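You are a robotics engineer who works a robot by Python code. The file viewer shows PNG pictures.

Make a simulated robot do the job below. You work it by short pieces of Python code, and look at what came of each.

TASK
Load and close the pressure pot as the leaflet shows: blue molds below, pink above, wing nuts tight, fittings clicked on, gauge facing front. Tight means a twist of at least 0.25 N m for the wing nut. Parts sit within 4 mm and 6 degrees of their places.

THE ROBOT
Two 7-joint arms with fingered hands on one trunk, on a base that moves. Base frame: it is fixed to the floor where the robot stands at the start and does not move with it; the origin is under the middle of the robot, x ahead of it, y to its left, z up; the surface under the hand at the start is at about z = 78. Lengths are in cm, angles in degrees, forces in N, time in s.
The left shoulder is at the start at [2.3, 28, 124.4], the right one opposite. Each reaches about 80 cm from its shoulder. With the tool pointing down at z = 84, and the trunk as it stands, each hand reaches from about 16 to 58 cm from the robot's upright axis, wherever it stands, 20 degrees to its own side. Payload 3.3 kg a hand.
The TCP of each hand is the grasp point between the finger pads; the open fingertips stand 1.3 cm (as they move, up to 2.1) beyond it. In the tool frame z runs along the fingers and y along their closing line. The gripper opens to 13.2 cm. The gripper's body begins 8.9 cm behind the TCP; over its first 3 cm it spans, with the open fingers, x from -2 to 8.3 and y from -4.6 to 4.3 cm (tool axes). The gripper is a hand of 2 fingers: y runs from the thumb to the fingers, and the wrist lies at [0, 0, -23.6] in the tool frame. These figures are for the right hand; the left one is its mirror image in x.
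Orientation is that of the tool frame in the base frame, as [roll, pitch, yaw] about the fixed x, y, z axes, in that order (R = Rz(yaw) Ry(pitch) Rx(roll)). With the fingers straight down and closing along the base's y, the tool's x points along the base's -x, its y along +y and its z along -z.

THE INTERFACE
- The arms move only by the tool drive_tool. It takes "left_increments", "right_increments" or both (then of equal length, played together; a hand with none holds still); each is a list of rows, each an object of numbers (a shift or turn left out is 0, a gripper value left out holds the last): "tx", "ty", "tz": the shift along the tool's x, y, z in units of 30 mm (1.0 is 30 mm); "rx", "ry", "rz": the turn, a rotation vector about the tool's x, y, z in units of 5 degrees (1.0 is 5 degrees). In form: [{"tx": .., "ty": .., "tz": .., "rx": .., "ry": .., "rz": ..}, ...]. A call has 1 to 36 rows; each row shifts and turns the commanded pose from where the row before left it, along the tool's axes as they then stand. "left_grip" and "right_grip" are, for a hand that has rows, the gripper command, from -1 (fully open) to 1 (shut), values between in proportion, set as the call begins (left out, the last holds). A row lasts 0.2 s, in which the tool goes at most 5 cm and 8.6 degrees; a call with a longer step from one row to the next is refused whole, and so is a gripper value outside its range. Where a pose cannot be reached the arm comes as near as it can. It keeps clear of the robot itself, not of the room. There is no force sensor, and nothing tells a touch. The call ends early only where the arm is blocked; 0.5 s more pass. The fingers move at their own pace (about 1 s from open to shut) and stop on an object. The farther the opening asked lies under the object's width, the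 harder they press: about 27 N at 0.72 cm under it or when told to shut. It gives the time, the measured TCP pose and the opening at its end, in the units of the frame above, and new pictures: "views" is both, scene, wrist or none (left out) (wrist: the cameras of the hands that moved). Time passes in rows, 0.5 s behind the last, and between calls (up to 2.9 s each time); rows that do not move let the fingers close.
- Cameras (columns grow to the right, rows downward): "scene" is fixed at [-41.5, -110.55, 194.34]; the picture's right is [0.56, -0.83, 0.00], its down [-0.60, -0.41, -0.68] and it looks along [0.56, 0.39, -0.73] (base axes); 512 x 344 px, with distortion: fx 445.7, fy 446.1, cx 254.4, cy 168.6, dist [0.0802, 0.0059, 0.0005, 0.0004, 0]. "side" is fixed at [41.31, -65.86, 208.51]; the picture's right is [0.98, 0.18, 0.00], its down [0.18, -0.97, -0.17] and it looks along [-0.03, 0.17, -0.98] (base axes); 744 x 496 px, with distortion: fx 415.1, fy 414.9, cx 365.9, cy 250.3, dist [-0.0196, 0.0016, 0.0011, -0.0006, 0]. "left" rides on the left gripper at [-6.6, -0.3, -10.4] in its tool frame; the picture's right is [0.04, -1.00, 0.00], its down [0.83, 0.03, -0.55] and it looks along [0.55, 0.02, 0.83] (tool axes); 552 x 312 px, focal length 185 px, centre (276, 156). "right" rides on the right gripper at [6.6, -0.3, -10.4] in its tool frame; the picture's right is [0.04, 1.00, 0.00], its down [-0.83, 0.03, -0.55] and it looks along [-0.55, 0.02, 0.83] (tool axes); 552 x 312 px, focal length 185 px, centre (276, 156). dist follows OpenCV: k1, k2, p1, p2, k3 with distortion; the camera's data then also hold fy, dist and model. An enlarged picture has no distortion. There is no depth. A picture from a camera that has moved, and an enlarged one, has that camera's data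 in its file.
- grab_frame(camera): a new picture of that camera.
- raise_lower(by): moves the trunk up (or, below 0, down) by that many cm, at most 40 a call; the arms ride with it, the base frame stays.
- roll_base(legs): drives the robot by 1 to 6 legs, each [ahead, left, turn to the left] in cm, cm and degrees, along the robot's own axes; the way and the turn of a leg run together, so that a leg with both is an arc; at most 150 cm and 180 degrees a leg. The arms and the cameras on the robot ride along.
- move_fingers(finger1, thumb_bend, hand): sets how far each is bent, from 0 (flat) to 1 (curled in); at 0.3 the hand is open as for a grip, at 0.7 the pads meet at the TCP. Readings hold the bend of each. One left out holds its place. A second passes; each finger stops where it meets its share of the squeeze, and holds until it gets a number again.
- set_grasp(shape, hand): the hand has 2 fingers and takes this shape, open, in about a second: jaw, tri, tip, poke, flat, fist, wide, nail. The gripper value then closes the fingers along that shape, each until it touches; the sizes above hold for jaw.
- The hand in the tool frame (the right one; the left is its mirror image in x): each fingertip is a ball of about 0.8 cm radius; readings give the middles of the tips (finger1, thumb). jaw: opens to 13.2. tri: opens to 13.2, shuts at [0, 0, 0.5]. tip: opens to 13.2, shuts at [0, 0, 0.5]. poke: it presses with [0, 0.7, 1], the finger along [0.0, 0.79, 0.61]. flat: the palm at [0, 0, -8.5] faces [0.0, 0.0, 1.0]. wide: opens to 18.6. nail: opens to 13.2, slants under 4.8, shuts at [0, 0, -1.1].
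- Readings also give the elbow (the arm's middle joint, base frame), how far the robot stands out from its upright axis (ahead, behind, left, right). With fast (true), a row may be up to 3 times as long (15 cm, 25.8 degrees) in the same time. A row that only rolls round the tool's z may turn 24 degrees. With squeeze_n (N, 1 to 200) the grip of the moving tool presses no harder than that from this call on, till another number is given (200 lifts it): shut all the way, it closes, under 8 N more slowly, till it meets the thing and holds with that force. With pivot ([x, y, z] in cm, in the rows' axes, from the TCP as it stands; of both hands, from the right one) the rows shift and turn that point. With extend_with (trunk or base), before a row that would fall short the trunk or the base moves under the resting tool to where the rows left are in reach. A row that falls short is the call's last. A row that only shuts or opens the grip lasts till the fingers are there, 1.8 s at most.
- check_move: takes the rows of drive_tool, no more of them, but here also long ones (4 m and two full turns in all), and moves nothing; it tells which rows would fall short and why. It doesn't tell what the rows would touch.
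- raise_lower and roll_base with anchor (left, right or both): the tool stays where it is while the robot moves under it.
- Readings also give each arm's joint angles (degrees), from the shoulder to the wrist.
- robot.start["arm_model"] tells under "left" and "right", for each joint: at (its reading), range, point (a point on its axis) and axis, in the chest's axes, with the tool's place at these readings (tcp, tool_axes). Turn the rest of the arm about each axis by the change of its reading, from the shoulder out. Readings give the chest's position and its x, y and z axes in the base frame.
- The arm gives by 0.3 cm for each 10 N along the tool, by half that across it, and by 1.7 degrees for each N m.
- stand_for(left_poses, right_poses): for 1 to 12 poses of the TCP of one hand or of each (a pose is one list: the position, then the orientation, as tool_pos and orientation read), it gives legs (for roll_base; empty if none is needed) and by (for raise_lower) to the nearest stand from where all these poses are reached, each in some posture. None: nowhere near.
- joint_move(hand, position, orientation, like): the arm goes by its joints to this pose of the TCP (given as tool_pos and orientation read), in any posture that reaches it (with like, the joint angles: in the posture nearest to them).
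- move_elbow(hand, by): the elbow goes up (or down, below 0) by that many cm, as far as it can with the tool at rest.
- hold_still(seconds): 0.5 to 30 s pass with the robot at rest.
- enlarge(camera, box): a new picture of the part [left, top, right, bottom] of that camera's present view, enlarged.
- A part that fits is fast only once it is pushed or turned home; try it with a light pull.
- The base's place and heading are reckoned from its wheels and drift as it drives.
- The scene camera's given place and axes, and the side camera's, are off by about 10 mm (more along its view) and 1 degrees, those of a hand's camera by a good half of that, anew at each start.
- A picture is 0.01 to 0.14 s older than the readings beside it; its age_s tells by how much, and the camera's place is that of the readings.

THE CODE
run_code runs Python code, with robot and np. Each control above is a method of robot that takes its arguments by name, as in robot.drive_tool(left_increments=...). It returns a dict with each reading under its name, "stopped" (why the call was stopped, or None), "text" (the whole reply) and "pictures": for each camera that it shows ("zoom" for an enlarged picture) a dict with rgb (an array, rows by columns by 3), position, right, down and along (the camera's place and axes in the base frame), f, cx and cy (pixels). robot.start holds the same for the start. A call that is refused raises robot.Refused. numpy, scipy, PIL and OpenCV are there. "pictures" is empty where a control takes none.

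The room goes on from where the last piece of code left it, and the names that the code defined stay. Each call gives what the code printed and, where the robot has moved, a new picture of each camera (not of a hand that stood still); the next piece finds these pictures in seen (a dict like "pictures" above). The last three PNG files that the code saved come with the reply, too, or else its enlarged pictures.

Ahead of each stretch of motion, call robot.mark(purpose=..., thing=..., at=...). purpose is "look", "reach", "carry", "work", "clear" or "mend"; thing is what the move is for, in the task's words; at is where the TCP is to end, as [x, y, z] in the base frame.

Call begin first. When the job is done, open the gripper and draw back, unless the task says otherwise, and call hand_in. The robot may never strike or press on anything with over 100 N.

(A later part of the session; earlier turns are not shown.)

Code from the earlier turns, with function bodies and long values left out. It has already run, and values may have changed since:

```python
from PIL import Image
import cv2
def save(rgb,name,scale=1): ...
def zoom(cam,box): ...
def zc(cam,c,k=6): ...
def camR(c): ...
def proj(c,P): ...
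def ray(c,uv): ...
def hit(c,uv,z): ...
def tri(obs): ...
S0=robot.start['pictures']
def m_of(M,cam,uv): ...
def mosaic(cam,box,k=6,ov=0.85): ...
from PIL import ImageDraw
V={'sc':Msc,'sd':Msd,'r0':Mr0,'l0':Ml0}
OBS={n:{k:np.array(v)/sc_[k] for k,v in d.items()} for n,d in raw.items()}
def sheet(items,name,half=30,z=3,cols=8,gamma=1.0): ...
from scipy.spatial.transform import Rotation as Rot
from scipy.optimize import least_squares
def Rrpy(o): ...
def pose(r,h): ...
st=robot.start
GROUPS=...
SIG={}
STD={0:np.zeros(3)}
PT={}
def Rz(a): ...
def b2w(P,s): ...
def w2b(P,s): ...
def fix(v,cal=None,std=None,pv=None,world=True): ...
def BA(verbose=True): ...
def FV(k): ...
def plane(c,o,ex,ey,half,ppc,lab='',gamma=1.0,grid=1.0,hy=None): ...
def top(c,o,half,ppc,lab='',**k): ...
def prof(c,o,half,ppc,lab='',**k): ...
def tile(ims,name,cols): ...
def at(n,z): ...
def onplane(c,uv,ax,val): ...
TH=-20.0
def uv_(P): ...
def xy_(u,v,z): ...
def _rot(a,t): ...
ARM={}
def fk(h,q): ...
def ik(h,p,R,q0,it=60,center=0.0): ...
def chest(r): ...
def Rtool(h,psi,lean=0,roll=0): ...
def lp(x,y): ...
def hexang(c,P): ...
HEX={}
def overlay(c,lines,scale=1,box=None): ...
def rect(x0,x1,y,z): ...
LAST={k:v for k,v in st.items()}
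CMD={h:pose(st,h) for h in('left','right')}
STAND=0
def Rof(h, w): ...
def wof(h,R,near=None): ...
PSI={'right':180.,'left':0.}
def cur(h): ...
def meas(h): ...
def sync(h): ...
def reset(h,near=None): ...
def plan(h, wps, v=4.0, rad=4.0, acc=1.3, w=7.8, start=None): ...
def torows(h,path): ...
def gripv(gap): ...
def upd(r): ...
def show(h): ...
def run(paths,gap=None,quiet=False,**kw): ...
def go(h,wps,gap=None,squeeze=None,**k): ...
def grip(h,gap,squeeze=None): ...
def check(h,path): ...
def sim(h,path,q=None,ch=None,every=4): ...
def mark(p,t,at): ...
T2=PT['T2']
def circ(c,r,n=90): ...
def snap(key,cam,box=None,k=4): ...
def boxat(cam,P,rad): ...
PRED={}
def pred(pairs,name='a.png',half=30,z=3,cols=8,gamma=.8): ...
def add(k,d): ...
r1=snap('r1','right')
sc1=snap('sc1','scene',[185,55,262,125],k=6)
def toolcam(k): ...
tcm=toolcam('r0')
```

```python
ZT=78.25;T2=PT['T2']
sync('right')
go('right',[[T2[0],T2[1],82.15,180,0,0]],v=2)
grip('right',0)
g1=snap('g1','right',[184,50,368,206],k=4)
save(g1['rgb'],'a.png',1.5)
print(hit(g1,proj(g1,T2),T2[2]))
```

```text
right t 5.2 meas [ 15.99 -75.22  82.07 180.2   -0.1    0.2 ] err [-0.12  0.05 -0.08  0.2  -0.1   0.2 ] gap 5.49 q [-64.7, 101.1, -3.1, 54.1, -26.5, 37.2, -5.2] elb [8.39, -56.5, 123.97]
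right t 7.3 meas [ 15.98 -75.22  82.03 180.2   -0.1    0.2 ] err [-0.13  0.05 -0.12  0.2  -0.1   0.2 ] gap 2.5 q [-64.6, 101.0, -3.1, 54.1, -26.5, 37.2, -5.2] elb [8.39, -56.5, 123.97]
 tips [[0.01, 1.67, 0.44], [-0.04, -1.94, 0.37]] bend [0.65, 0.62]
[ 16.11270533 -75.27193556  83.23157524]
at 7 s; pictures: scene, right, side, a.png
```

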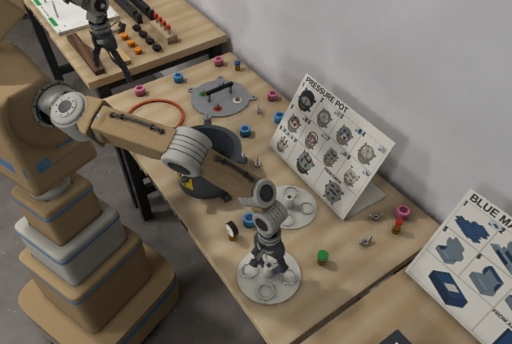

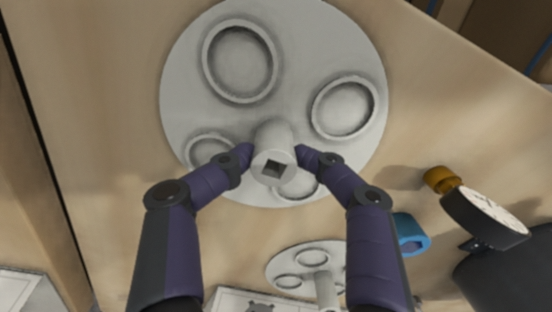

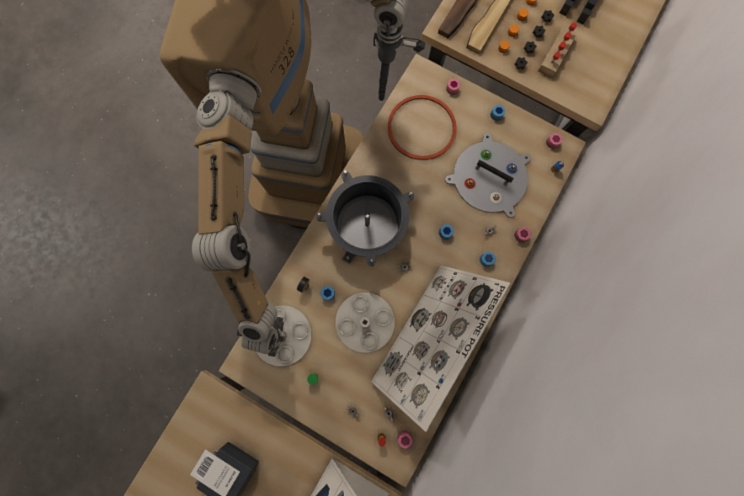

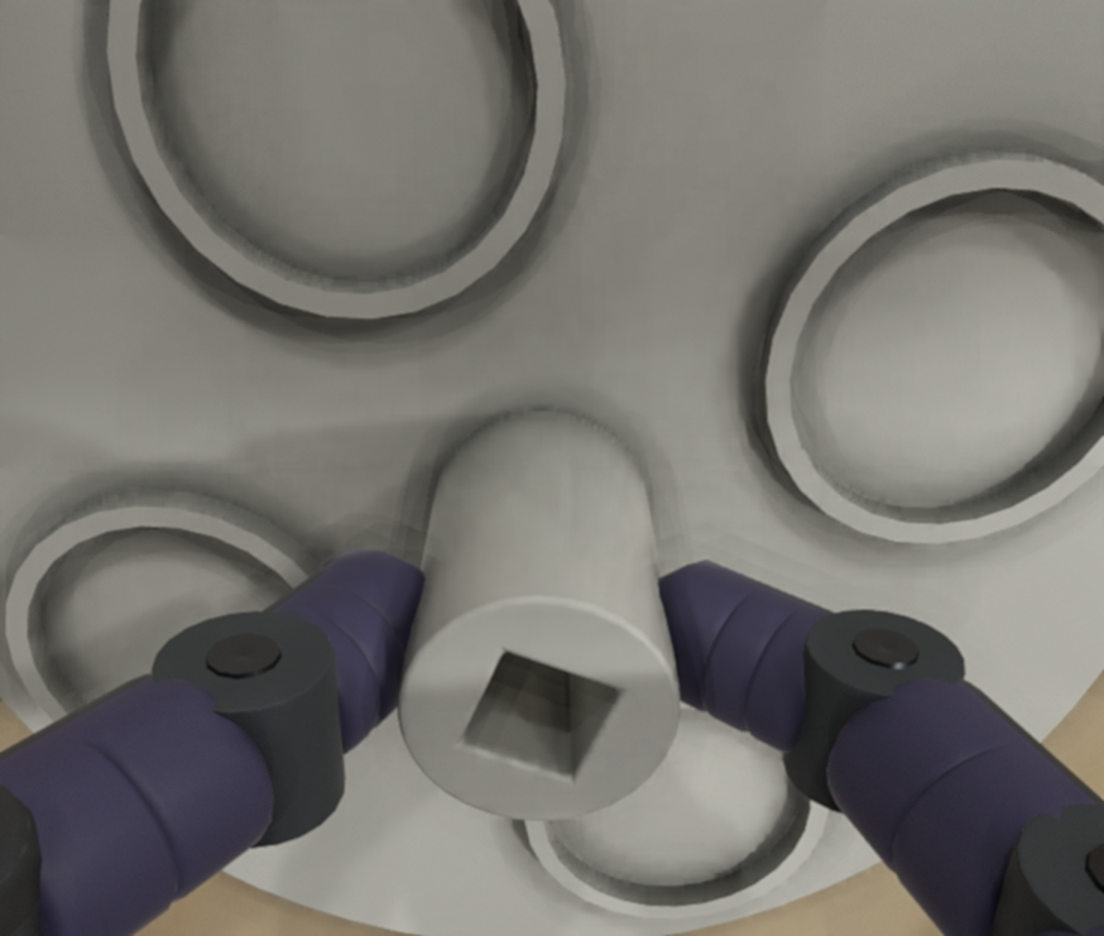

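```python
from scipy.ndimage import map_coordinates,gaussian_filter
def gimg(c):
    if '_g' not in c: c['_g']=[gaussian_filter(np.log(c['rgb'][...,i].astype(np.float32)+12),1.0) for i in range(3)]
    return c['_g']
def efit(model,x0,views,free,search=(10,6,3,3),thr=0.008,prior=None,mask=None,verbose=True):
    # model(x)->(points Nx3, tangents Nx3)
    x=np.array(x0,float);free=list(free);xi=x.copy()
    for sr in search:
        P,T=model(x);obs=[]
        for c in views:
            uv=proj(c,P);t=proj(c,P+0.01*T)-uv;t/=np.linalg.norm(t,axis=1,keepdims=True)+1e-12;n=np.c_[-t[:,1],t[:,0]]
            H,W=c['rgb'].shape[:2];ok=(uv[:,0]>sr+3)&(uv[:,0]<W-sr-3)&(uv[:,1]>sr+3)&(uv[:,1]<H-sr-3)&((P-c['position'])@c['along']>1)
            if mask: ok&=mask(c,P,uv)
            idx=np.where(ok)[0]
            if len(idx)==0: continue
            s=np.arange(-sr-1,sr+1.01,0.25);G=0
            for g in gimg(c):
                pr=sum(map_coordinates(g,[uv[idx,1,None]+s*n[idx,1,None]+k*t[idx,1,None],uv[idx,0,None]+s*n[idx,0,None]+k*t[idx,0,None]],order=1) for k in(-2,0,2))/3
                G=G+(pr[:,4:]-pr[:,:-4])**2
            G=np.sqrt(G/3);s2=s[2:-2];pk=np.zeros_like(G,bool);pk[:,1:-1]=(G[:,1:-1]>=G[:,2:])&(G[:,1:-1]>=G[:,:-2])
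            sc_=np.sqrt(G)*pk*np.exp(-(s2/sr)**2*0.8);j=sc_.argmax(1);g0=G[np.arange(len(j)),j];k=(g0>thr)&(sc_.max(1)>0)
            i2=idx[k];obs.append((c,i2,uv[i2]+s2[j[k],None]*n[i2],n[i2]))
        def res(y):
            xx=x.copy();xx[free]=y;P,_=model(xx)
            r=[((proj(c,P[i])-q)*n).sum(1) for c,i,q,n in obs]
            if prior: r.append(np.array([(xx[i]-xi[i])/s for i,s in prior.items()]))
            return np.concatenate(r)
        s_=least_squares(res,x[free],loss='cauchy',f_scale=max(0.7,sr/5));x[free]=s_.x
    r=res(s_.x)
    if verbose: print('efit n',[len(o[1]) for o in obs],'med',np.median(abs(r)).round(2),'inl',(abs(r)<1).mean().round(2))
    return x
def cpts(c,r,n=60,a0=0,a1=360):
    a=np.radians(np.linspace(a0,a1,n,endpoint=False));return np.asarray(c,float)+r*np.c_[np.cos(a),np.sin(a),0*a],np.c_[-np.sin(a),np.cos(a),0*a]
def lpts(a,b,n=8):
    a,b=np.array(a,float),np.array(b,float);t=np.linspace(.15,.85,n)[:,None];return a+(b-a)*t,np.tile((b-a)/np.linalg.norm(b-a),(n,1))
def poly(r,k,z,a0=0,n=8):
    a=np.radians(a0+np.arange(k+1)*360/k);C=np.c_[r*np.cos(a),r*np.sin(a),z+0*a];return [lpts(C[i],C[i+1],n) for i in range(k)]
def Rp(x): return Rot.from_rotvec(np.radians([-x[5],x[4],0])).as_matrix()@Rz(x[3])
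def place(parts,x):
    P=np.vstack([p[0] for p in parts]);T=np.vstack([p[1] for p in parts]);R=Rp(x);return P@R.T+x[:3],T@R.T
def tray(x): # x,y,z,yaw,leanx,leany, H,rh,sq,rp,ri,ro,hr,rd,hd
    H,rh,sq,rp,ri,ro,hr,rd,hd=x[6:15]
    parts=[cpts([0,0,H],rh,40),cpts([0,0,hd],rd,120)]+poly(sq/2**.5,4,H,45)
    for a in np.radians([45,135,225,315]):
        c=[rp*np.cos(a),rp*np.sin(a),hr];parts+=[cpts(c,ri,40),cpts(c,ro,40)]
    return place(parts,x)
def dots(c,P,scale=1,pad=30,col=(255,0,0),lab='',gamma=1):
    uv=proj(c,P);H,W=c['rgb'].shape[:2];b=[int(max(0,uv[:,0].min()-pad)),int(max(0,uv[:,1].min()-pad)),int(min(W,uv[:,0].max()+pad)),int(min(H,uv[:,1].max()+pad))]
    if scale>10: scale=scale/max(b[2]-b[0],b[3]-b[1])
    t=cv2.warpAffine(c['rgb'],np.array([[scale,0,-scale*b[0]],[0,scale,-scale*b[1]]],float),(int((b[2]-b[0])*scale),int((b[3]-b[1])*scale)),flags=cv2.INTER_CUBIC)
    if gamma!=1: t=(255*(t/255.)**gamma).astype(np.uint8)
    im=Image.fromarray(t);d=ImageDraw.Draw(im)
    for u,v_ in (uv-b[:2])*scale: d.rectangle([u-.5,v_-.5,u+.5,v_+.5],fill=col)
    d.text((3,3),lab,fill=(255,255,0));return im
sc,sd,r0,l0,r1=[FV(k) for k in('sc','sd','r0','l0','r1')]
x0=np.r_[T2[:2],ZT,-20,0,0,5,1.47,1.29,5.8,2.2,2.5,.8,9.1,.4]
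xT=efit(tray,x0,[sc,sd,r1],[0,1,3,6,7,8,9,10,11,12,13,14],search=(6,4,3,2));print(xT.round(3))
x1=xT.copy();x1[:2]=PT['T1'][:2];xT1=efit(tray,x1,[sc,sd,r0],[0,1,2,3,4,5],search=(4,3,2));print(xT1[:6].round(3))
xg=efit(tray,xT,[g1],range(6),search=(14,8,4,3));print(xg[:6].round(3))
tile([dots(c,tray(x)[0],700) for c,x in((sc,xT),(sd,xT),(r1,xT),(g1,xg))],'a.png',2)
```

```text
efit n [504, 510, 467] med 0.27 inl 0.9
[ 16.137 -75.289  78.25  -20.067   0.      0.      4.952   1.476   1.301   5.785   2.175   2.487   0.699   9.175   0.141]
efit n [501, 512, 499] med 0.25 inl 0.98
[ 40.762 -66.623  78.272 -20.055  -0.162   0.042]
efit n [303] med 0.27 inl 0.91
[ 16.088 -75.289  78.263 -20.699   0.073   0.447]
at 7 s; pictures: a.png
```

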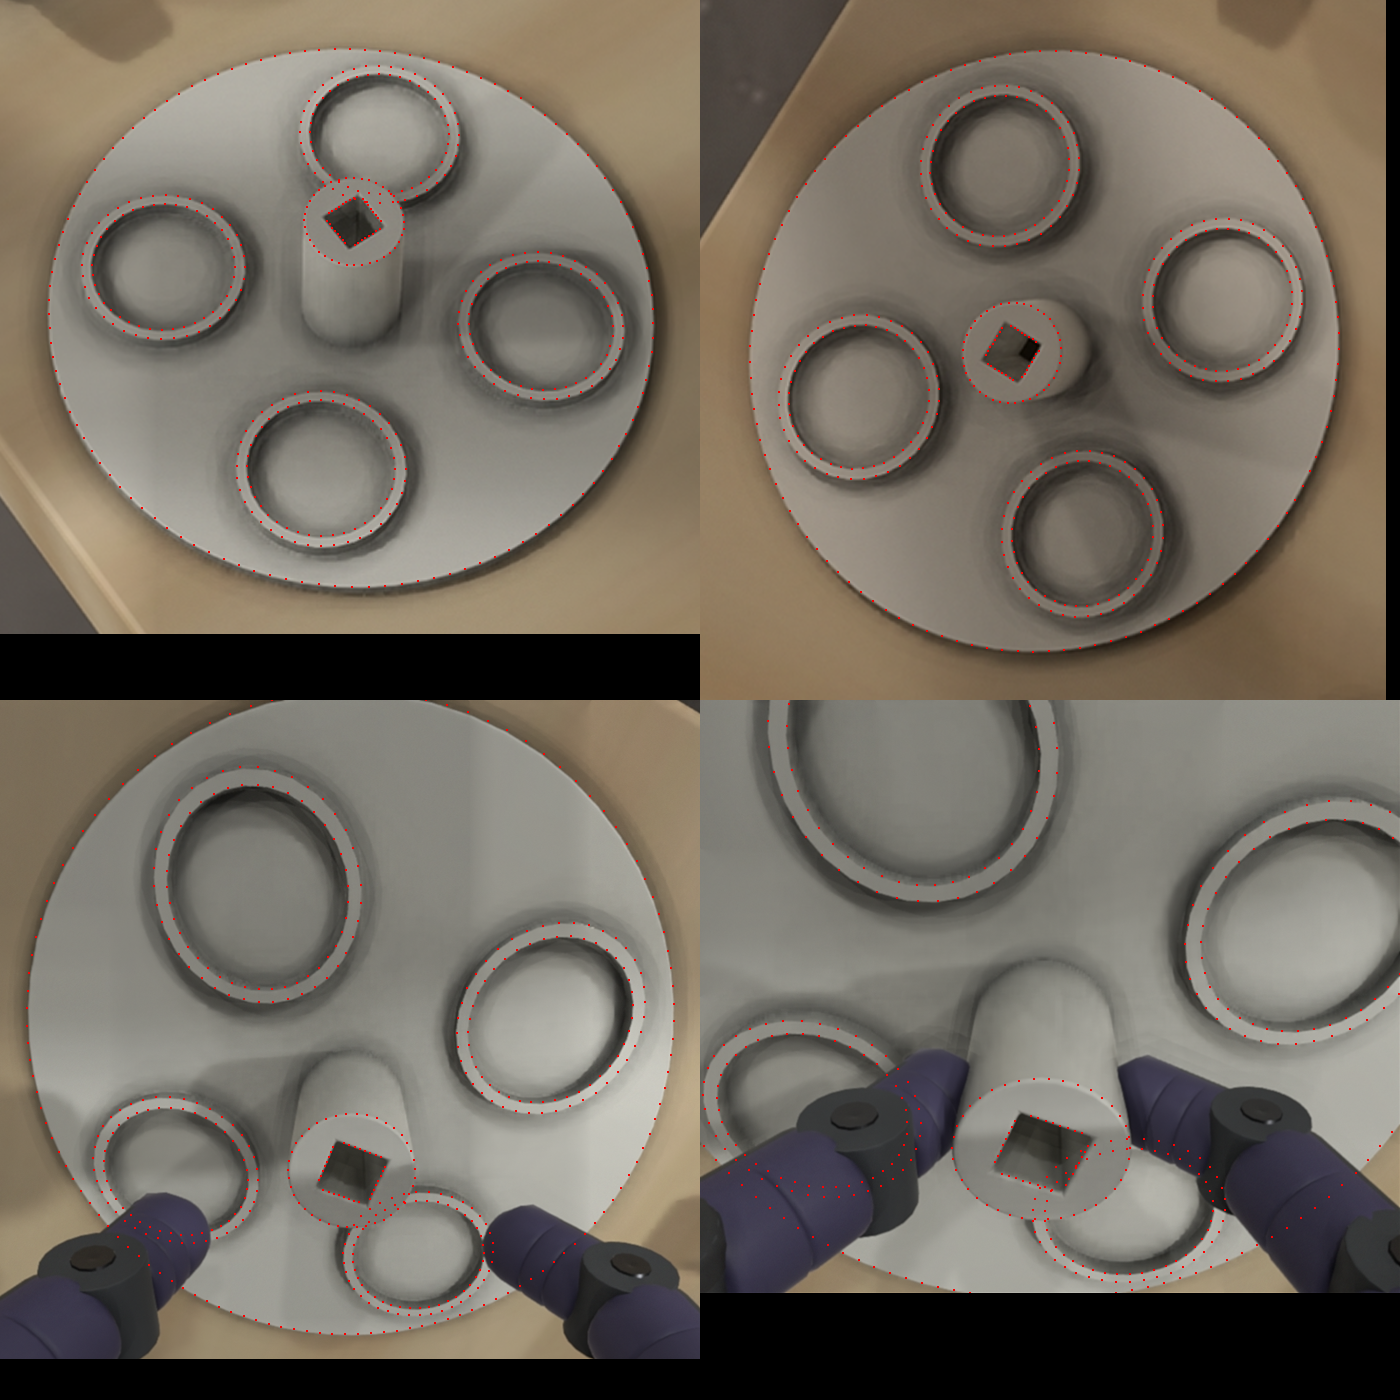

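```python
def inhand(h,x): # object pose in the tool frame, from a world pose
    p,R=pose(LAST,h);Rb=Rz(-STD[STAND][2])@Rp(x);return R.T@(w2b(x[:3],STAND)-p),R.T@Rb
def objpose(h,ih,rest=()):
    p,R=pose(LAST,h);Rw=Rz(STD[STAND][2])@R@ih[1];return np.r_[b2w(p+R@ih[0],STAND),xof(Rw),rest]
def xof(R):
    up=R[:,2];ax=np.cross([0,0,1.],up);s=np.linalg.norm(ax);rv=ax/s*np.arctan2(s,up[2]) if s>1e-9 else np.zeros(3)
    R0=Rot.from_rotvec(-rv).as_matrix()@R;return np.array([np.degrees(np.arctan2(R0[1,0],R0[0,0])),np.degrees(rv[1]),-np.degrees(rv[0])])
def toolfor(h,ih,x,near=None): # tool waypoint that puts the object at world pose x
    Rb=Rz(-STD[STAND][2])@Rp(x);R=Rb@ih[1].T;return np.r_[w2b(x[:3],STAND)-R@ih[0],wof(h,R,PSI[h] if near is None else near)]
IH=inhand('right',xg);print(IH[0])
C=PT['post'].copy();sync('right')
w=toolfor('right',IH,np.r_[C[:2],92.6,-20,0,0]);w[4:]=0;print(w)
c=cur('right')
pa=plan('right',[([c[0],c[1],92],2.5),[22,-64,102,w[3],0,0],[w[0],w[1],102],(w,2)],v=3.5,rad=5)
print(len(pa));r=check('right',pa)
if 'every row' in r['text']:
    mark('carry','lower tray',[w[0],w[1],82.7]);run({'right':pa})
```

```text
[-0.10116714 -0.05661683  3.7672357 ]
[ 35.96381837 -36.07846808  96.36711776 180.89789712   0.           0.        ]
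21
check 21 every row is in reach
right fingertips at the last pose, as now bent (base frame): [[35.8, -34.1, 96.3], [35.9, -37.8, 96.3]]
right t 12.4 meas [ 35.92 -35.75  96.71 180.6   -0.2   -0.1 ] err [-0.04  0.33  0.34 -0.3  -0.2  -0.1 ] gap 2.48 q [-48.6, 137.4, 34.8, 114.6, -55.8, 15.9, 62.2] elb [20.9, -46.48, 137.48]
at 12 s; pictures: scene, right, side
```

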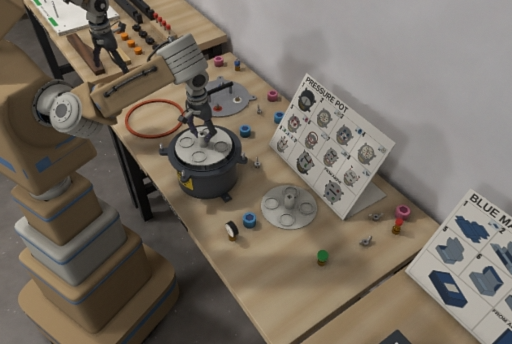

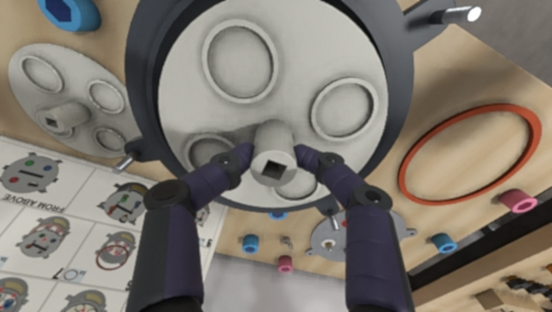

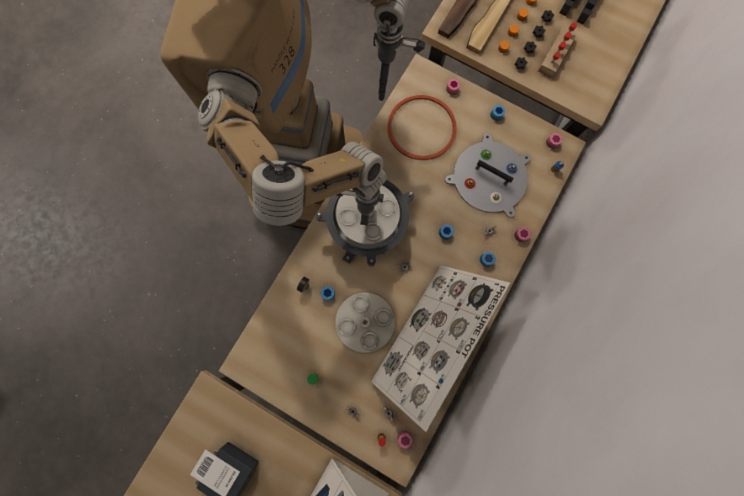

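```python
r2=snap('r2','right')
def fixedviews(P,rad,k=6):
    return snap('_sc','scene',boxat('scene',P,rad),k),snap('_sd','side',boxat('side',P,rad),k)
a,b=fixedviews([36,-36,94],13)
xe=objpose('right',IH,xT[6:]);print('expect',xe[:6].round(2))
xa=efit(tray,xe,[a,b],range(6),search=(6,4,3,2));print('fixed',xa[:6].round(2))
xb=efit(tray,xe,[r2],range(6),search=(14,8,4,3));print('hand',xb[:6].round(2))
tile([dots(a,tray(xa)[0],700),dots(b,tray(xa)[0],700)],'b.png',2)
pred([('r2',['SFL','SBL','SBR','T1','B4','B3','P3','N1','P1','B1','cBR','Kr'])],half=40,cols=6)
```

```text
expect [ 36.03 -35.8   92.94 -20.3   -0.03   0.15]
efit n [459, 406] med 0.26 inl 0.9
fixed [ 36.11 -35.8   92.99 -20.72   0.11   0.36]
efit n [438] med 0.49 inl 0.93
hand [ 36.08 -35.81  92.95 -20.72   0.23   0.35]
at 12 s; pictures: b.png, a.png
```

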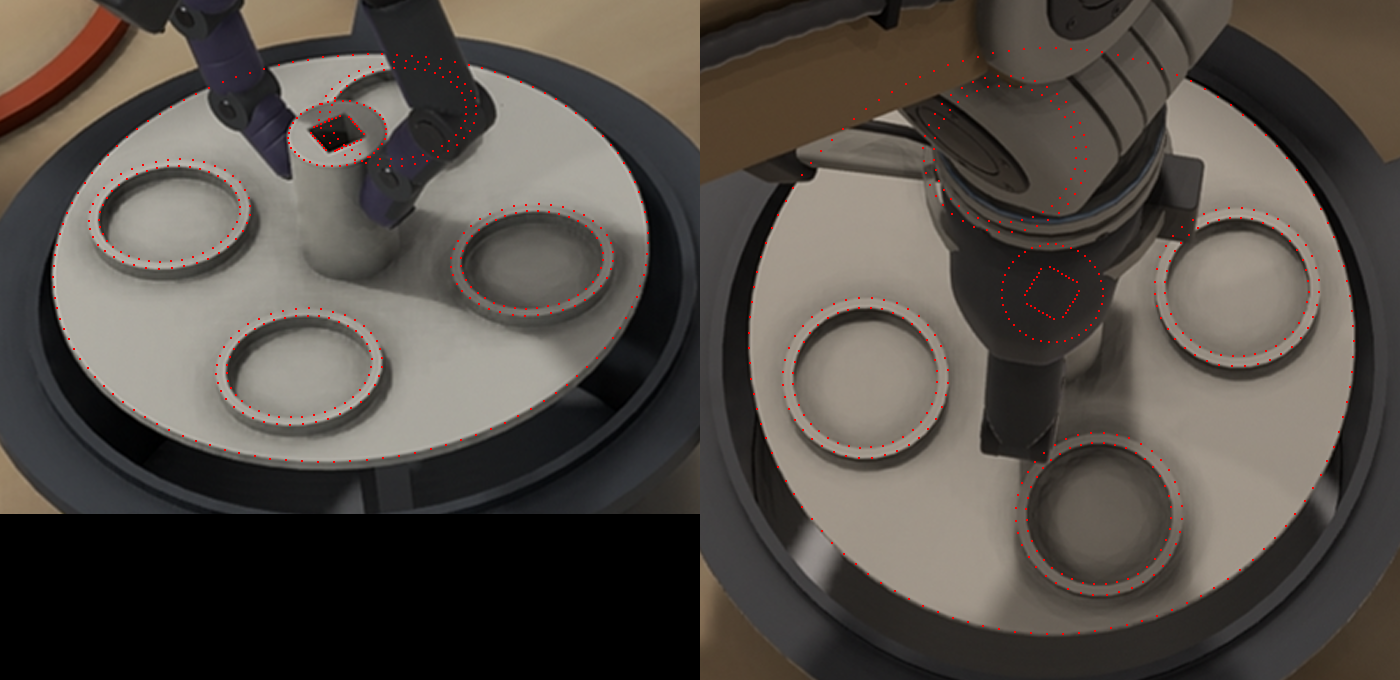

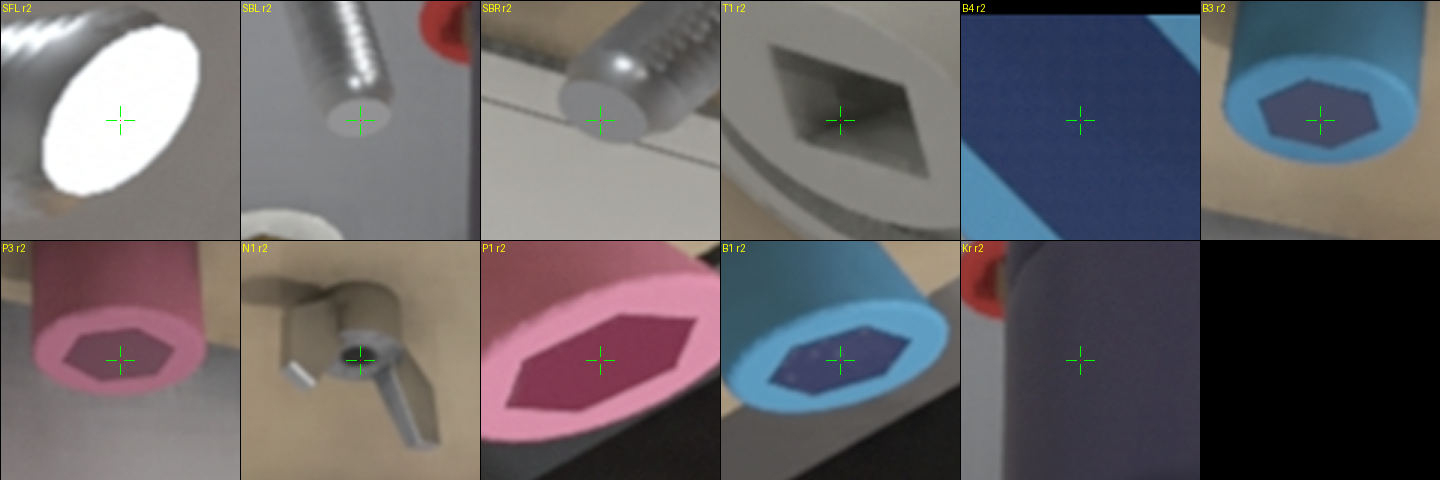

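```python
add('r2',{'SFL':(2,-10),'SBL':(-1,-3),'SBR':(4,-8),'T1':(10,-8),'B3':(-1,-6),'P3':(-2,-6),'N1':(-1,-4),'P1':(1,3),'B1':(-1,1)})
IH=inhand('right',xa);sync('right')
def tw(z,yaw=-20): return toolfor('right',IH,np.r_[C[:2],z,yaw,0,0])
go('right',[tw(90.8)],v=1.5)
x=objpose('right',IH);print(x.round(2))
if np.hypot(*(x[:2]-C[:2]))<0.15:
    sync('right');go('right',[tw(88.8)],v=0.7)
    x=objpose('right',IH);print(x.round(2))
    r3=snap('_r','right',[140,0,410,220],k=3)
    xb=efit(tray,objpose('right',IH,xT[6:]),[r3],range(6),search=(14,8,4,3));print('hand',xb[:6].round(2))
```

```text
right t 13.3 meas [ 35.91 -36.09  94.52 181.6    0.01  -0.2 ] err [ 0.03  0.   -0.    0.28  0.31  0.26] gap 2.48 q [-52.0, 137.2, 33.7, 113.6, -53.5, 13.3, 60.3] elb [21.45, -46.42, 136.18]
[ 36.09 -36.13  90.8  -19.72   0.31   0.26]
right t 14.4 meas [ 35.87 -36.22  92.54 181.1   -0.19  -0.5 ] err [-0.01 -0.13  0.02 -0.22  0.12 -0.04] gap 2.48 q [-55.4, 137.0, 33.1, 112.8, -51.1, 10.4, 60.2] elb [21.96, -46.84, 134.84]
[ 36.06 -36.24  88.82 -20.22   0.12  -0.04]
efit n [444] med 0.27 inl 0.9
hand [ 36.08 -36.14  88.73 -20.14   0.    -0.06]
at 14 s; pictures: scene, right, side, 205_zoom.png, 206_zoom.png, 207_zoom.png
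```

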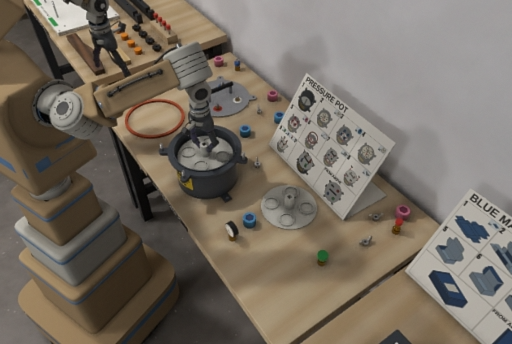

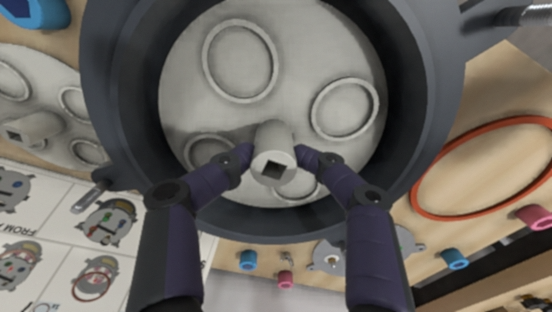

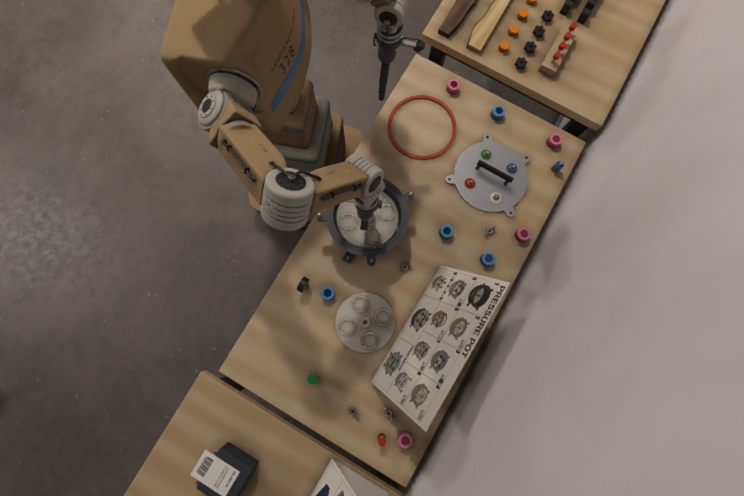

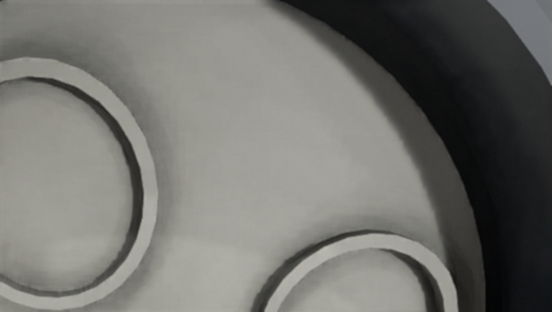

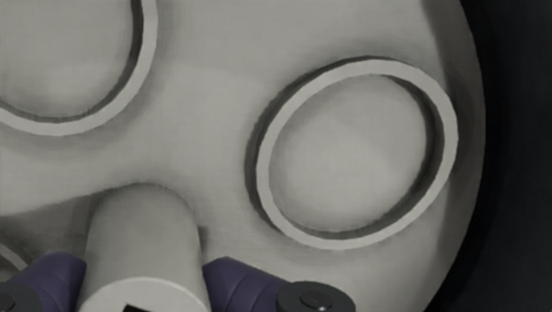

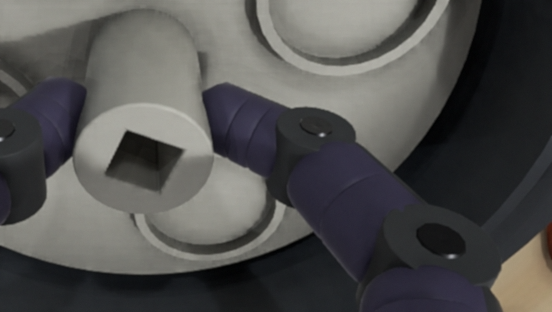

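```python
sync('right')
pa=plan('right',[tw(80.5),(tw(78.8),0.6)],v=1.6,rad=1)
r=check('right',pa)
if 'every row' in r['text']:
    run({'right':pa})
    print(objpose('right',IH).round(2))
    r3=snap('_r','right',[140,0,410,220],k=3)
    xb=efit(tray,objpose('right',IH,xT[6:]),[r3],range(6),search=(14,8,4,3));print('hand',xb[:6].round(2))
    dots(r3,tray(xb)[0],800).save('a.png')
```

```text
check 9 right hand would fall short: row 7, 8, 9 (row 7: joint 1, 2 at its end (1 is at the shoulder); short by 0.5 cm and 0.0 degrees; another posture of the arm reaches the last pose; with extend_with the robot looks for a place from which the rows are in reach)
right fingertips at the last pose, as now bent (base frame): [[35.8, -34.3, 82.1], [35.9, -38.0, 82.1]]
at 14 s; pictures: scene, side
```

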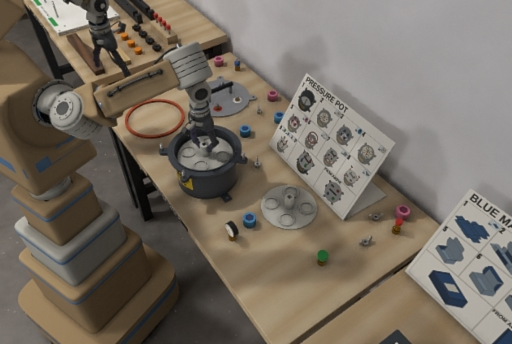

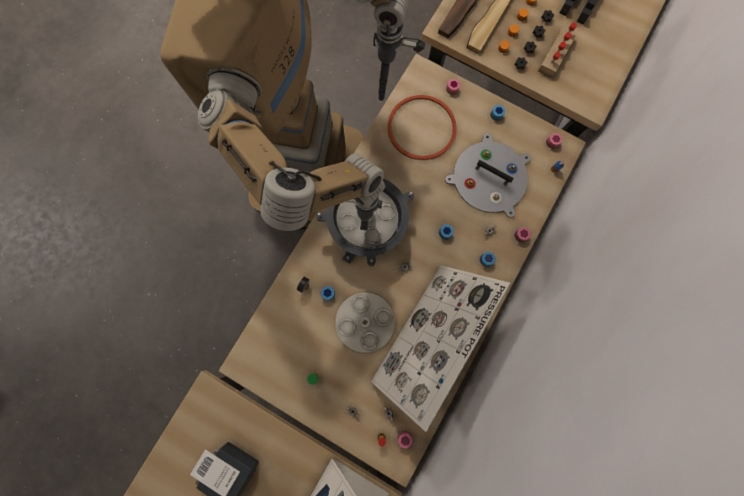

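```python
def trunk(by,**k):
    r=robot.raise_lower(by=by,**k);upd(r)
    if r['stopped']: print('STOPPED',r['stopped'])
    for h in CMD: reset(h)
    print('chest',LAST['chest position'],LAST['chest axes'][0],LAST['trunk travel left (down, up)']);return r
trunk(-5);show('right');show('left');print(objpose('right',IH).round(2))
pa=plan('right',[tw(80.0),(tw(78.8),0.6)],v=1.6,rad=1)
r=check('right',pa)
if 'every row' in r['text']:
    run({'right':pa})
    print(objpose('right',IH).round(2))
    r3=snap('_r','right',[140,0,410,220],k=3)
    xb=efit(tray,objpose('right',IH,xT[6:]),[r3],range(6),search=(14,8,4,3));print('hand',xb[:6].round(2))
    dots(r3,tray(xb)[0],800).save('a.png')
```

```text
chest [0.98, -0.28, 119.37] [0.9996, 0.0001, -0.0294] [-47.5, 28.6]
right t 15.6 meas [ 35.73 -36.08  87.63 181.1   -0.39  -0.41] err [0. 0. 0. 0. 0. 0.] gap 2.53 q [-50.6, 141.2, 24.8, 114.4, -43.4, 11.5, 62.6] elb [22.39, -45.21, 131.68]
left t 15.6 meas [ 34.56  -0.18 103.06  -0.1    0.2   -0.2 ] err [0. 0. 0. 0. 0. 0.] gap 13.18 q [126.5, -11.2, -103.0, 81.5, -75.1, 36.7, -86.4] elb [25.97, 19.9, 135.21]
[ 35.93 -36.11  83.91 -20.22  -0.08   0.05]
check 5 every row is in reach
right fingertips at the last pose, as now bent (base frame): [[35.9, -34.4, 82.0], [36.0, -38.1, 82.0]]
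right t 17.1 meas [ 35.92 -36.17  83.   181.4   -0.39  -0.41] err [ 0.04 -0.08  0.48  0.08 -0.08  0.05] gap 2.61 q [-61.1, 140.6, 27.8, 109.7, -42.0, 6.6, 59.8] elb [24.63, -45.69, 127.99]
[ 36.12 -36.2   79.28 -19.92  -0.09   0.05]
efit n [423] med 0.27 inl 0.87
hand [ 36.05 -36.15  79.31 -19.9   -0.18  -0.19]
at 17 s; pictures: scene, right, left, side, a.png
```

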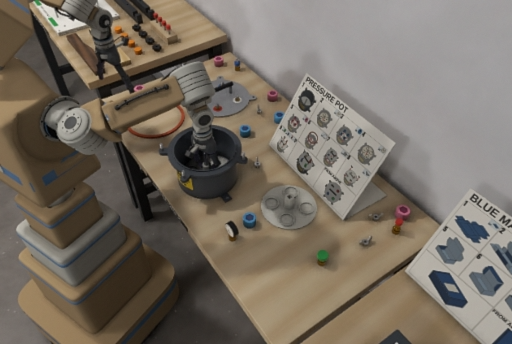

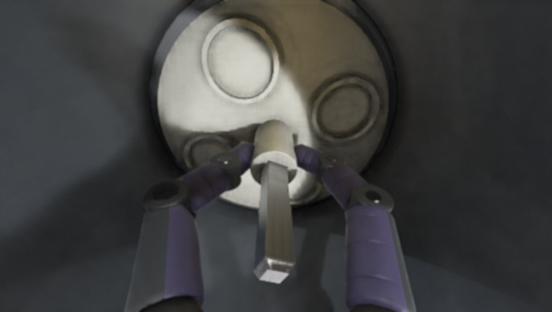

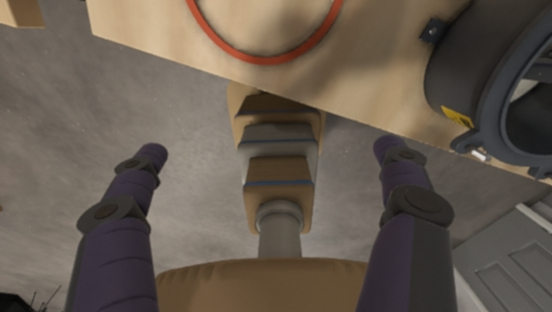

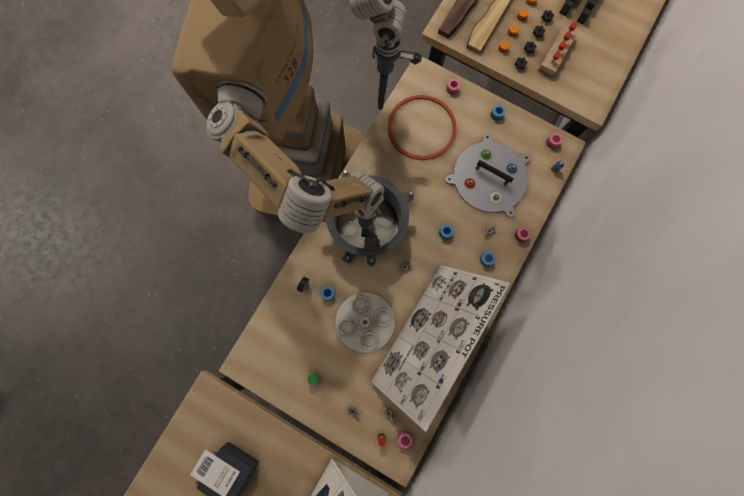

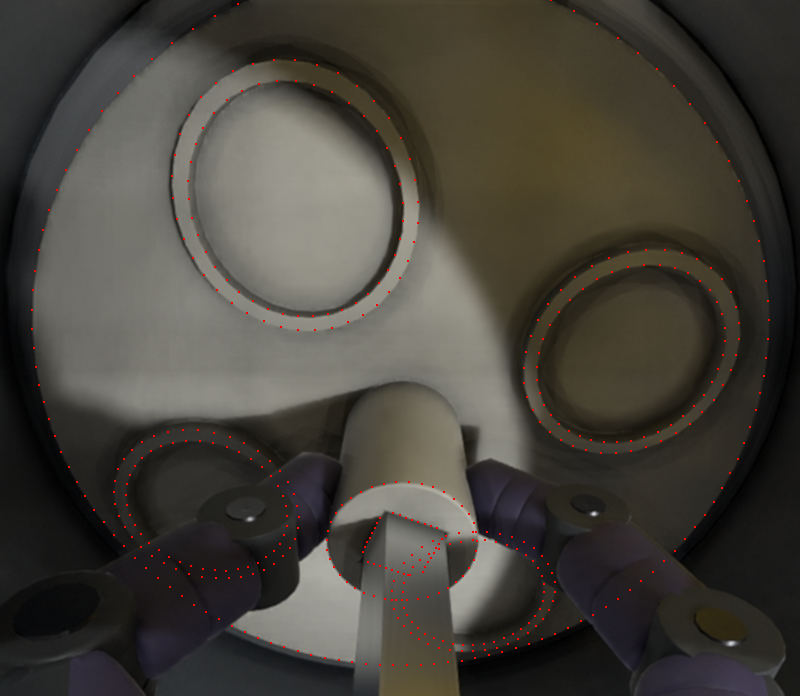

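```python
def ring(x): return place([cpts([0,0,0],x[6],150)],x)
sd1,r0,sc,l0=[FV(k) for k in('sd1','r0','sc','l0')]
for nm,z,r_ in[('floor',79.1,9.97),('lip in',91.9,9.97),('lip out',91.9,10.35),('flange',91.5,12.15)]:
    x=efit(ring,np.r_[C[:2],z,0,0,0,r_],[sd1,r0,sc],[0,1,2,6],search=(4,3,2),thr=0.004);print(nm,x.round(2))
# post foot
tile([plane(c,np.r_[C[:2],79.3],[1,0,0],[0,1,0],2,120,gamma=.6,grid=.5,lab='z=79.3') for c in(sd1,r0,l0)],'a.png',3)
```

```text
efit n [103, 123, 122] med 0.28 inl 0.87
floor [ 36.07 -36.16  79.01   0.     0.     0.     9.94]
efit n [150, 112, 150] med 0.25 inl 1.0
lip in [ 36.05 -36.15  91.98   0.     0.     0.     9.98]
efit n [150, 111, 150] med 0.25 inl 1.0
lip out [ 36.05 -36.14  91.97   0.     0.     0.    10.39]
efit n [135, 95, 142] med 0.25 inl 0.87
flange [ 36.05 -36.14  91.55   0.     0.     0.    12.19]
at 17 s; pictures: a.png
```

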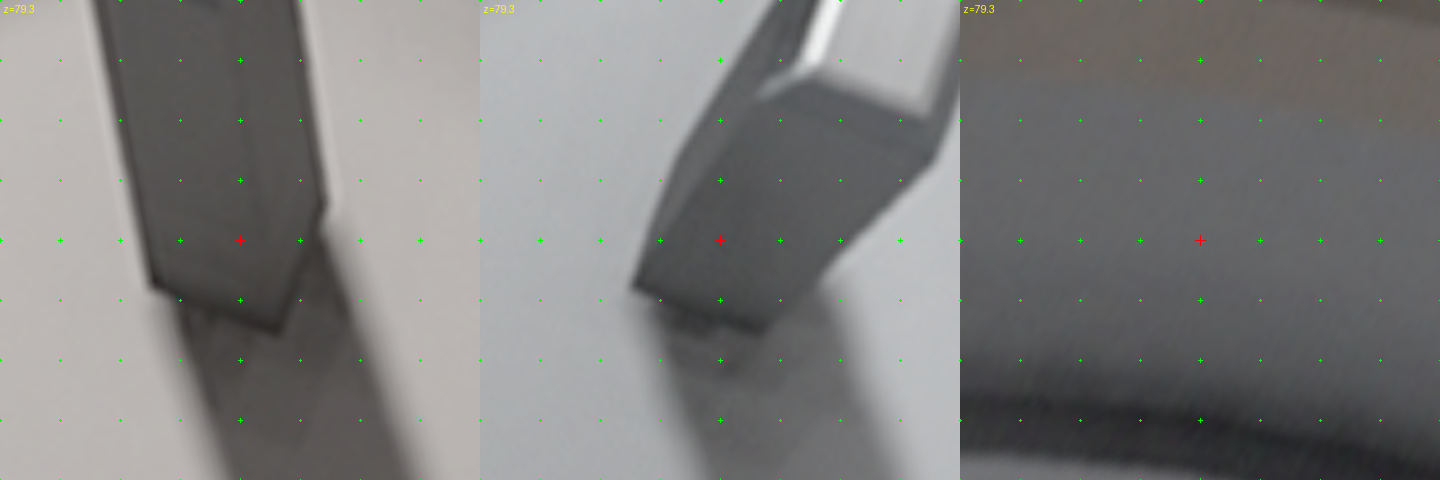

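```python
C=np.array([36.06,-36.135,0]);C0=C.copy();ZF=79.25
def standchest(u,v,hd,z=119.37):
    R=Rz(hd+TH);return xy_(u,v,z)+R@np.array([1.1,0,0]),R@Rot.from_euler('y',1.5,degrees=True).as_matrix()
rng=np.random.default_rng(0)
def sols(h,w,ch,n=30):
    cp,cR=ch;m=ARM[h];out=[]
    for i in range(n):
        q,e=ik(h,cR.T@(np.array(w[:3])-cp),cR.T@Rof(h,w[3:]),rng.uniform(m['lo'],m['hi']),it=60,center=0.15)
        if e<0.1 and not any(np.abs(q-o[0]).max()<30 for o in out):
            el=fk(h,q)[2][3];out.append((q,np.minimum(q-m['lo'],m['hi']-q).min(),el))
    return sorted(out,key=lambda o:-o[1])
def pocket(nm,z): a=np.radians({'BL':25,'FL':115,'FR':205,'BR':295}[nm]);return np.r_[C[:2]+5.79*np.array([np.cos(a),np.sin(a)]),z,(np.degrees(a)+180)%360,0,0]
def rep(h,lab,w,ch,n=16):
    print(lab,np.round(w,1))
    for q,mg,el in sols(h,w,ch,n)[:4]: print('    ',q.round(0),'margin %.0f'%mg,'elbow in chest',el.round(0))
for nm in('BL','FL','FR','BR'): rep('right','R '+nm,pocket(nm,82.3),chest(LAST))
chL=standchest(-32,16,-45)
for nm in('BL','FL','FR','BR'): rep('left','L '+nm,pocket(nm,82.3),chL)
for n,lean in(('B1',0),('B2',0),('B3',0),('P1',0),('P2',8),('P3',8),('Fb',8)):
    P=PT[n];sh=chL[0]+chL[1]@ARM['left']['pt'][1];d=(sh-P)[:2];d/=np.linalg.norm(d)
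    rep('left',n,np.r_[P[:2],P[2]-.3,np.degrees(np.arctan2(d[1],d[0])),d*lean],chL)
```

```text
R BL [ 41.3 -33.7  82.3 205.    0.    0. ]
     [  95.   41. -113.   89.  -70.    3.   23.] margin 14 elbow in chest [ 25. -45.   1.]
     [101. -21. 125.  91.  59.   9.  85.] margin 2 elbow in chest [ 29. -20.   4.]
R FL [ 33.6 -30.9  82.3 295.    0.    0. ]
     [  95.   46. -113.  113.  -70.   -5.  -49.] margin 14 elbow in chest [ 24. -47.   1.]
     [-66. 145.  35. 116. -45.   1. -43.] margin 0 elbow in chest [ 25. -43.   8.]
     [114. -23. 144. 116.  42.   2. -18.] margin 0 elbow in chest [ 28. -18.   9.]
R FR [ 30.8 -38.6  82.3  25.    0.    0. ]
     [ -56.  136.   18.  119.  -38.    0. -145.] margin 10 elbow in chest [ 21. -47.  10.]
     [ 103.  -17.  123.  117.   59.   -3. -121.] margin 6 elbow in chest [ 30. -21.   5.]
R BR [ 38.5 -41.4  82.3 115.    0.    0. ]
     [104.  -8. 128.  95.  53.  10. 159.] margin 13 elbow in chest [ 30. -26.   6.]
     [  93.   55. -109.   91.  -72.    1.  101.] margin 12 elbow in chest [ 21. -50.   0.]
     [-64. 138.  26.  96. -41.  14. 115.] margin 2 elbow in chest [ 23. -46.   8.]
L BL [ 41.3 -33.7  82.3 205.    0.    0. ]
     [ 115.    4. -145.  112.  -33.    6. -172.] margin 0 elbow in chest [29. 29. 10.]
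L FL [ 33.6 -30.9  82.3 295.    0.    0. ]
     [  97.    7. -115.  116.  -66.   -5.  -73.] margin 18 elbow in chest [31. 29.  3.]
L FR [ 30.8 -38.6  82.3  25.    0.    0. ]
     [  96.   -3. -113.   91.  -67.    4.    5.] margin 17 elbow in chest [30. 24.  2.]
L BR [ 38.5 -41.4  82.3 115.    0.    0. ]
     [  95.    5. -113.   84.  -67.    6.   79.] margin 17 elbow in chest [31. 28.  2.]
B1 [  72.6    9.7   81.  -163.3   -0.    -0. ]
     [111.  50. 113. 101.  50.   5. 111.] margin 34 elbow in chest [17. 52.  5.]
     [ 45. 115. -94. 102. -41.   8.  73.] margin 32 elbow in chest [-5. 56.  7.]
B2 [ 61.2 -34.1  81.  124.6  -0.    0. ]
     [  92.   40. -111.   82.  -69.    3.   52.] margin 15 elbow in chest [26. 45. -0.]
     [ 98. -18. 124.  85.  59.   9. 122.] margin 5 elbow in chest [30. 22.  3.]
B3 [ 75.4 -40.5  81.  133.   -0.    0. ]
P1 [  56.4   16.6   81.  -136.5   -0.    -0. ]
     [127.  68.  94. 129.  52. -12.  97.] margin 15 elbow in chest [ 9. 56.  5.]
     [ -23.  113. -103.  129.   36.  -10.   95.] margin 15 elbow in chest [ 4. 56.  9.]
     [  16.  120. -120.  129.   12.   -9.   92.] margin 15 elbow in chest [-3. 55. 12.]
P2 [  92.4    3.2   81.  -176.    -8.    -0.6]
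     [  34.   47.   51.   41.   39.  -87. -125.] margin 28 elbow in chest [ 13.  51. -14.]
     [ 25.  45.  58.  50.   5. -91. -94.] margin 24 elbow in chest [ 11.  51. -16.]
     [  76.   71. -118.   22.  -58.   32.   33.] margin 20 elbow in chest [13. 55. -4.]
     [ 95.  63. 143.  39.  41.  35. 127.] margin 4 elbow in chest [13. 55. -1.]
P3 [ 85.4 -30.7  81.  147.5  -6.8   4.3]
     [  55.   24.   19.   35.   20.  -84. -108.] margin 31 elbow in chest [ 25.  41. -13.]
Fb [ 94.   -6.2  83.9 174.3  -8.    0.8]
     [  44.   45.   37.   39.   24.  -89. -111.] margin 26 elbow in chest [ 17.  50. -12.]
     [ 45.  58.  33.  23. -45. -79. -48.] margin 21 elbow in chest [13. 54. -8.]
     [  85.   58. -145.   17.  -48.   49.   45.] margin 2 elbow in chest [18. 52. -4.]
at 17 s; pictures: none, as the robot has not moved
```

```python
s=BA(False)
def mold(x): # x,y,z(bottom),hexyaw,lean,lean,R,rhex
    return place([cpts([0,0,3.0],x[6],60)]+poly(x[7],6,3.0,0,8),x)
sc,sd=FV('sc'),FV('sd');MO={}
for n in['B1','B2','B3','B4','P1','P2','P3','P4']:
    MO[n]=efit(mold,np.r_[PT[n][:2],PT[n][2]-3,HEX[n],0,0,2.08,1.4],[sd,FV('sc1') if n=='P2' else sc],[0,1,2,3,6,7],search=(4,3,2),verbose=False);print(n,MO[n].round(2))
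B4=MO['B4']
def pickpsi(n,psi_place,near):
    d=(30+TH-MO[n][3])  # turn needed, mod 60
    p=psi_place-d;return near+(p-near+30)%60-30
psi=pickpsi('B4',205,190);print('pick psi',psi)
c=cur('right')
pa=plan('right',[([c[0],c[1],84.5],1.0),[c[0],c[1],99,c[3],0,0],[B4[0],B4[1],99,psi,0,0],[B4[0],B4[1],84.3]],rad=4)
pb=plan('right',[[B4[0],B4[1],80.85],[B4[0],B4[1],100],np.r_[pocket('BL',100)],pocket('BL',82.15)],start=pa[-1])
r=check('right',np.vstack([pa,pb]));print(len(pa));q=sim('right',np.vstack([pa,pb]),every=5)
```

```text
B1 [72.56  9.73 78.2   9.01  0.    0.    2.06  1.39]
B2 [ 61.22 -34.07  78.22   2.18   0.     0.     2.07   1.38]
B3 [ 75.37 -40.5   78.24   8.44   0.     0.     2.08   1.4 ]
B4 [ 27.83 -59.9   78.2  -26.91   0.     0.     2.07   1.39]
P1 [56.37 16.58 78.23 27.68  0.    0.    2.06  1.39]
P2 [92.34  3.1  78.29  7.8   0.    0.    2.08  1.4 ]
P3 [ 85.4  -30.65  78.23 -14.16   0.     0.     2.07   1.4 ]
P4 [ 58.31 -98.08  78.24  29.44   0.     0.     2.07   1.4 ]
pick psi 168.08980746891697
check 36 right hand would fall short: row 35, 36 (row 35: joint 1, 2 at its end (1 is at the shoulder); short by 1.0 cm and 0.0 degrees; another posture of the arm reaches the last pose; with extend_with the robot looks for a place from which the rows are in reach)
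right fingertips at the last pose, as now bent (base frame): [[40.6, -32.2, 81.6], [42.2, -35.5, 81.7]]
17
0 [ 35.9 -36.1  83.3 181.3  -0.3  -0.5] [-61. 141.  28. 109. -42.   7.  60.] 0.0 elbow [ 24. -45. 128.]
5 [ 35.5 -37.1  98.1 180.8  -0.   -0. ] [-35. 139.  28. 114. -56.  27.  59.] 0.0 elbow [ 18. -46. 136.]
10 [ 29.4 -55.4  99.  170.6   0.    0. ] [-13. 122.   1.  99. -70.  28.  28.] 0.0 elbow [  9. -53. 134.]
15 [ 27.8 -59.9  85.2 168.1   0.    0. ] [-34. 110.   1.  90. -54.  16.  23.] 0.0 elbow [ 10. -55. 126.]
20 [ 27.8 -59.9  89.6 168.1   0.    0. ] [-22. 111.  -2.  91. -62.  19.  22.] 0.01 elbow [  9. -55. 128.]
25 [ 32.9 -50.  100.  182.    0.    0. ] [-22. 127.  13. 102. -67.  30.  28.] 0.0 elbow [ 12. -51. 135.]
30 [ 41.3 -33.7  96.8 204.9   0.    0. ] [-48. 147.  38.  99. -59.  29.  33.] 0.02 elbow [ 23. -42. 134.]
34 [ 41.3 -33.7  83.1 205.    0.    0. ] [-65. 147.  32.  97. -42.  13.  36.] 0.91 elbow [ 27. -43. 127.]
35 [ 41.3 -33.7  82.2 205.    0.    0. ] [-65. 147.  30.  98. -39.  12.  36.] 1.33 elbow [ 27. -43. 127.]
at 17 s; pictures: scene, side
```

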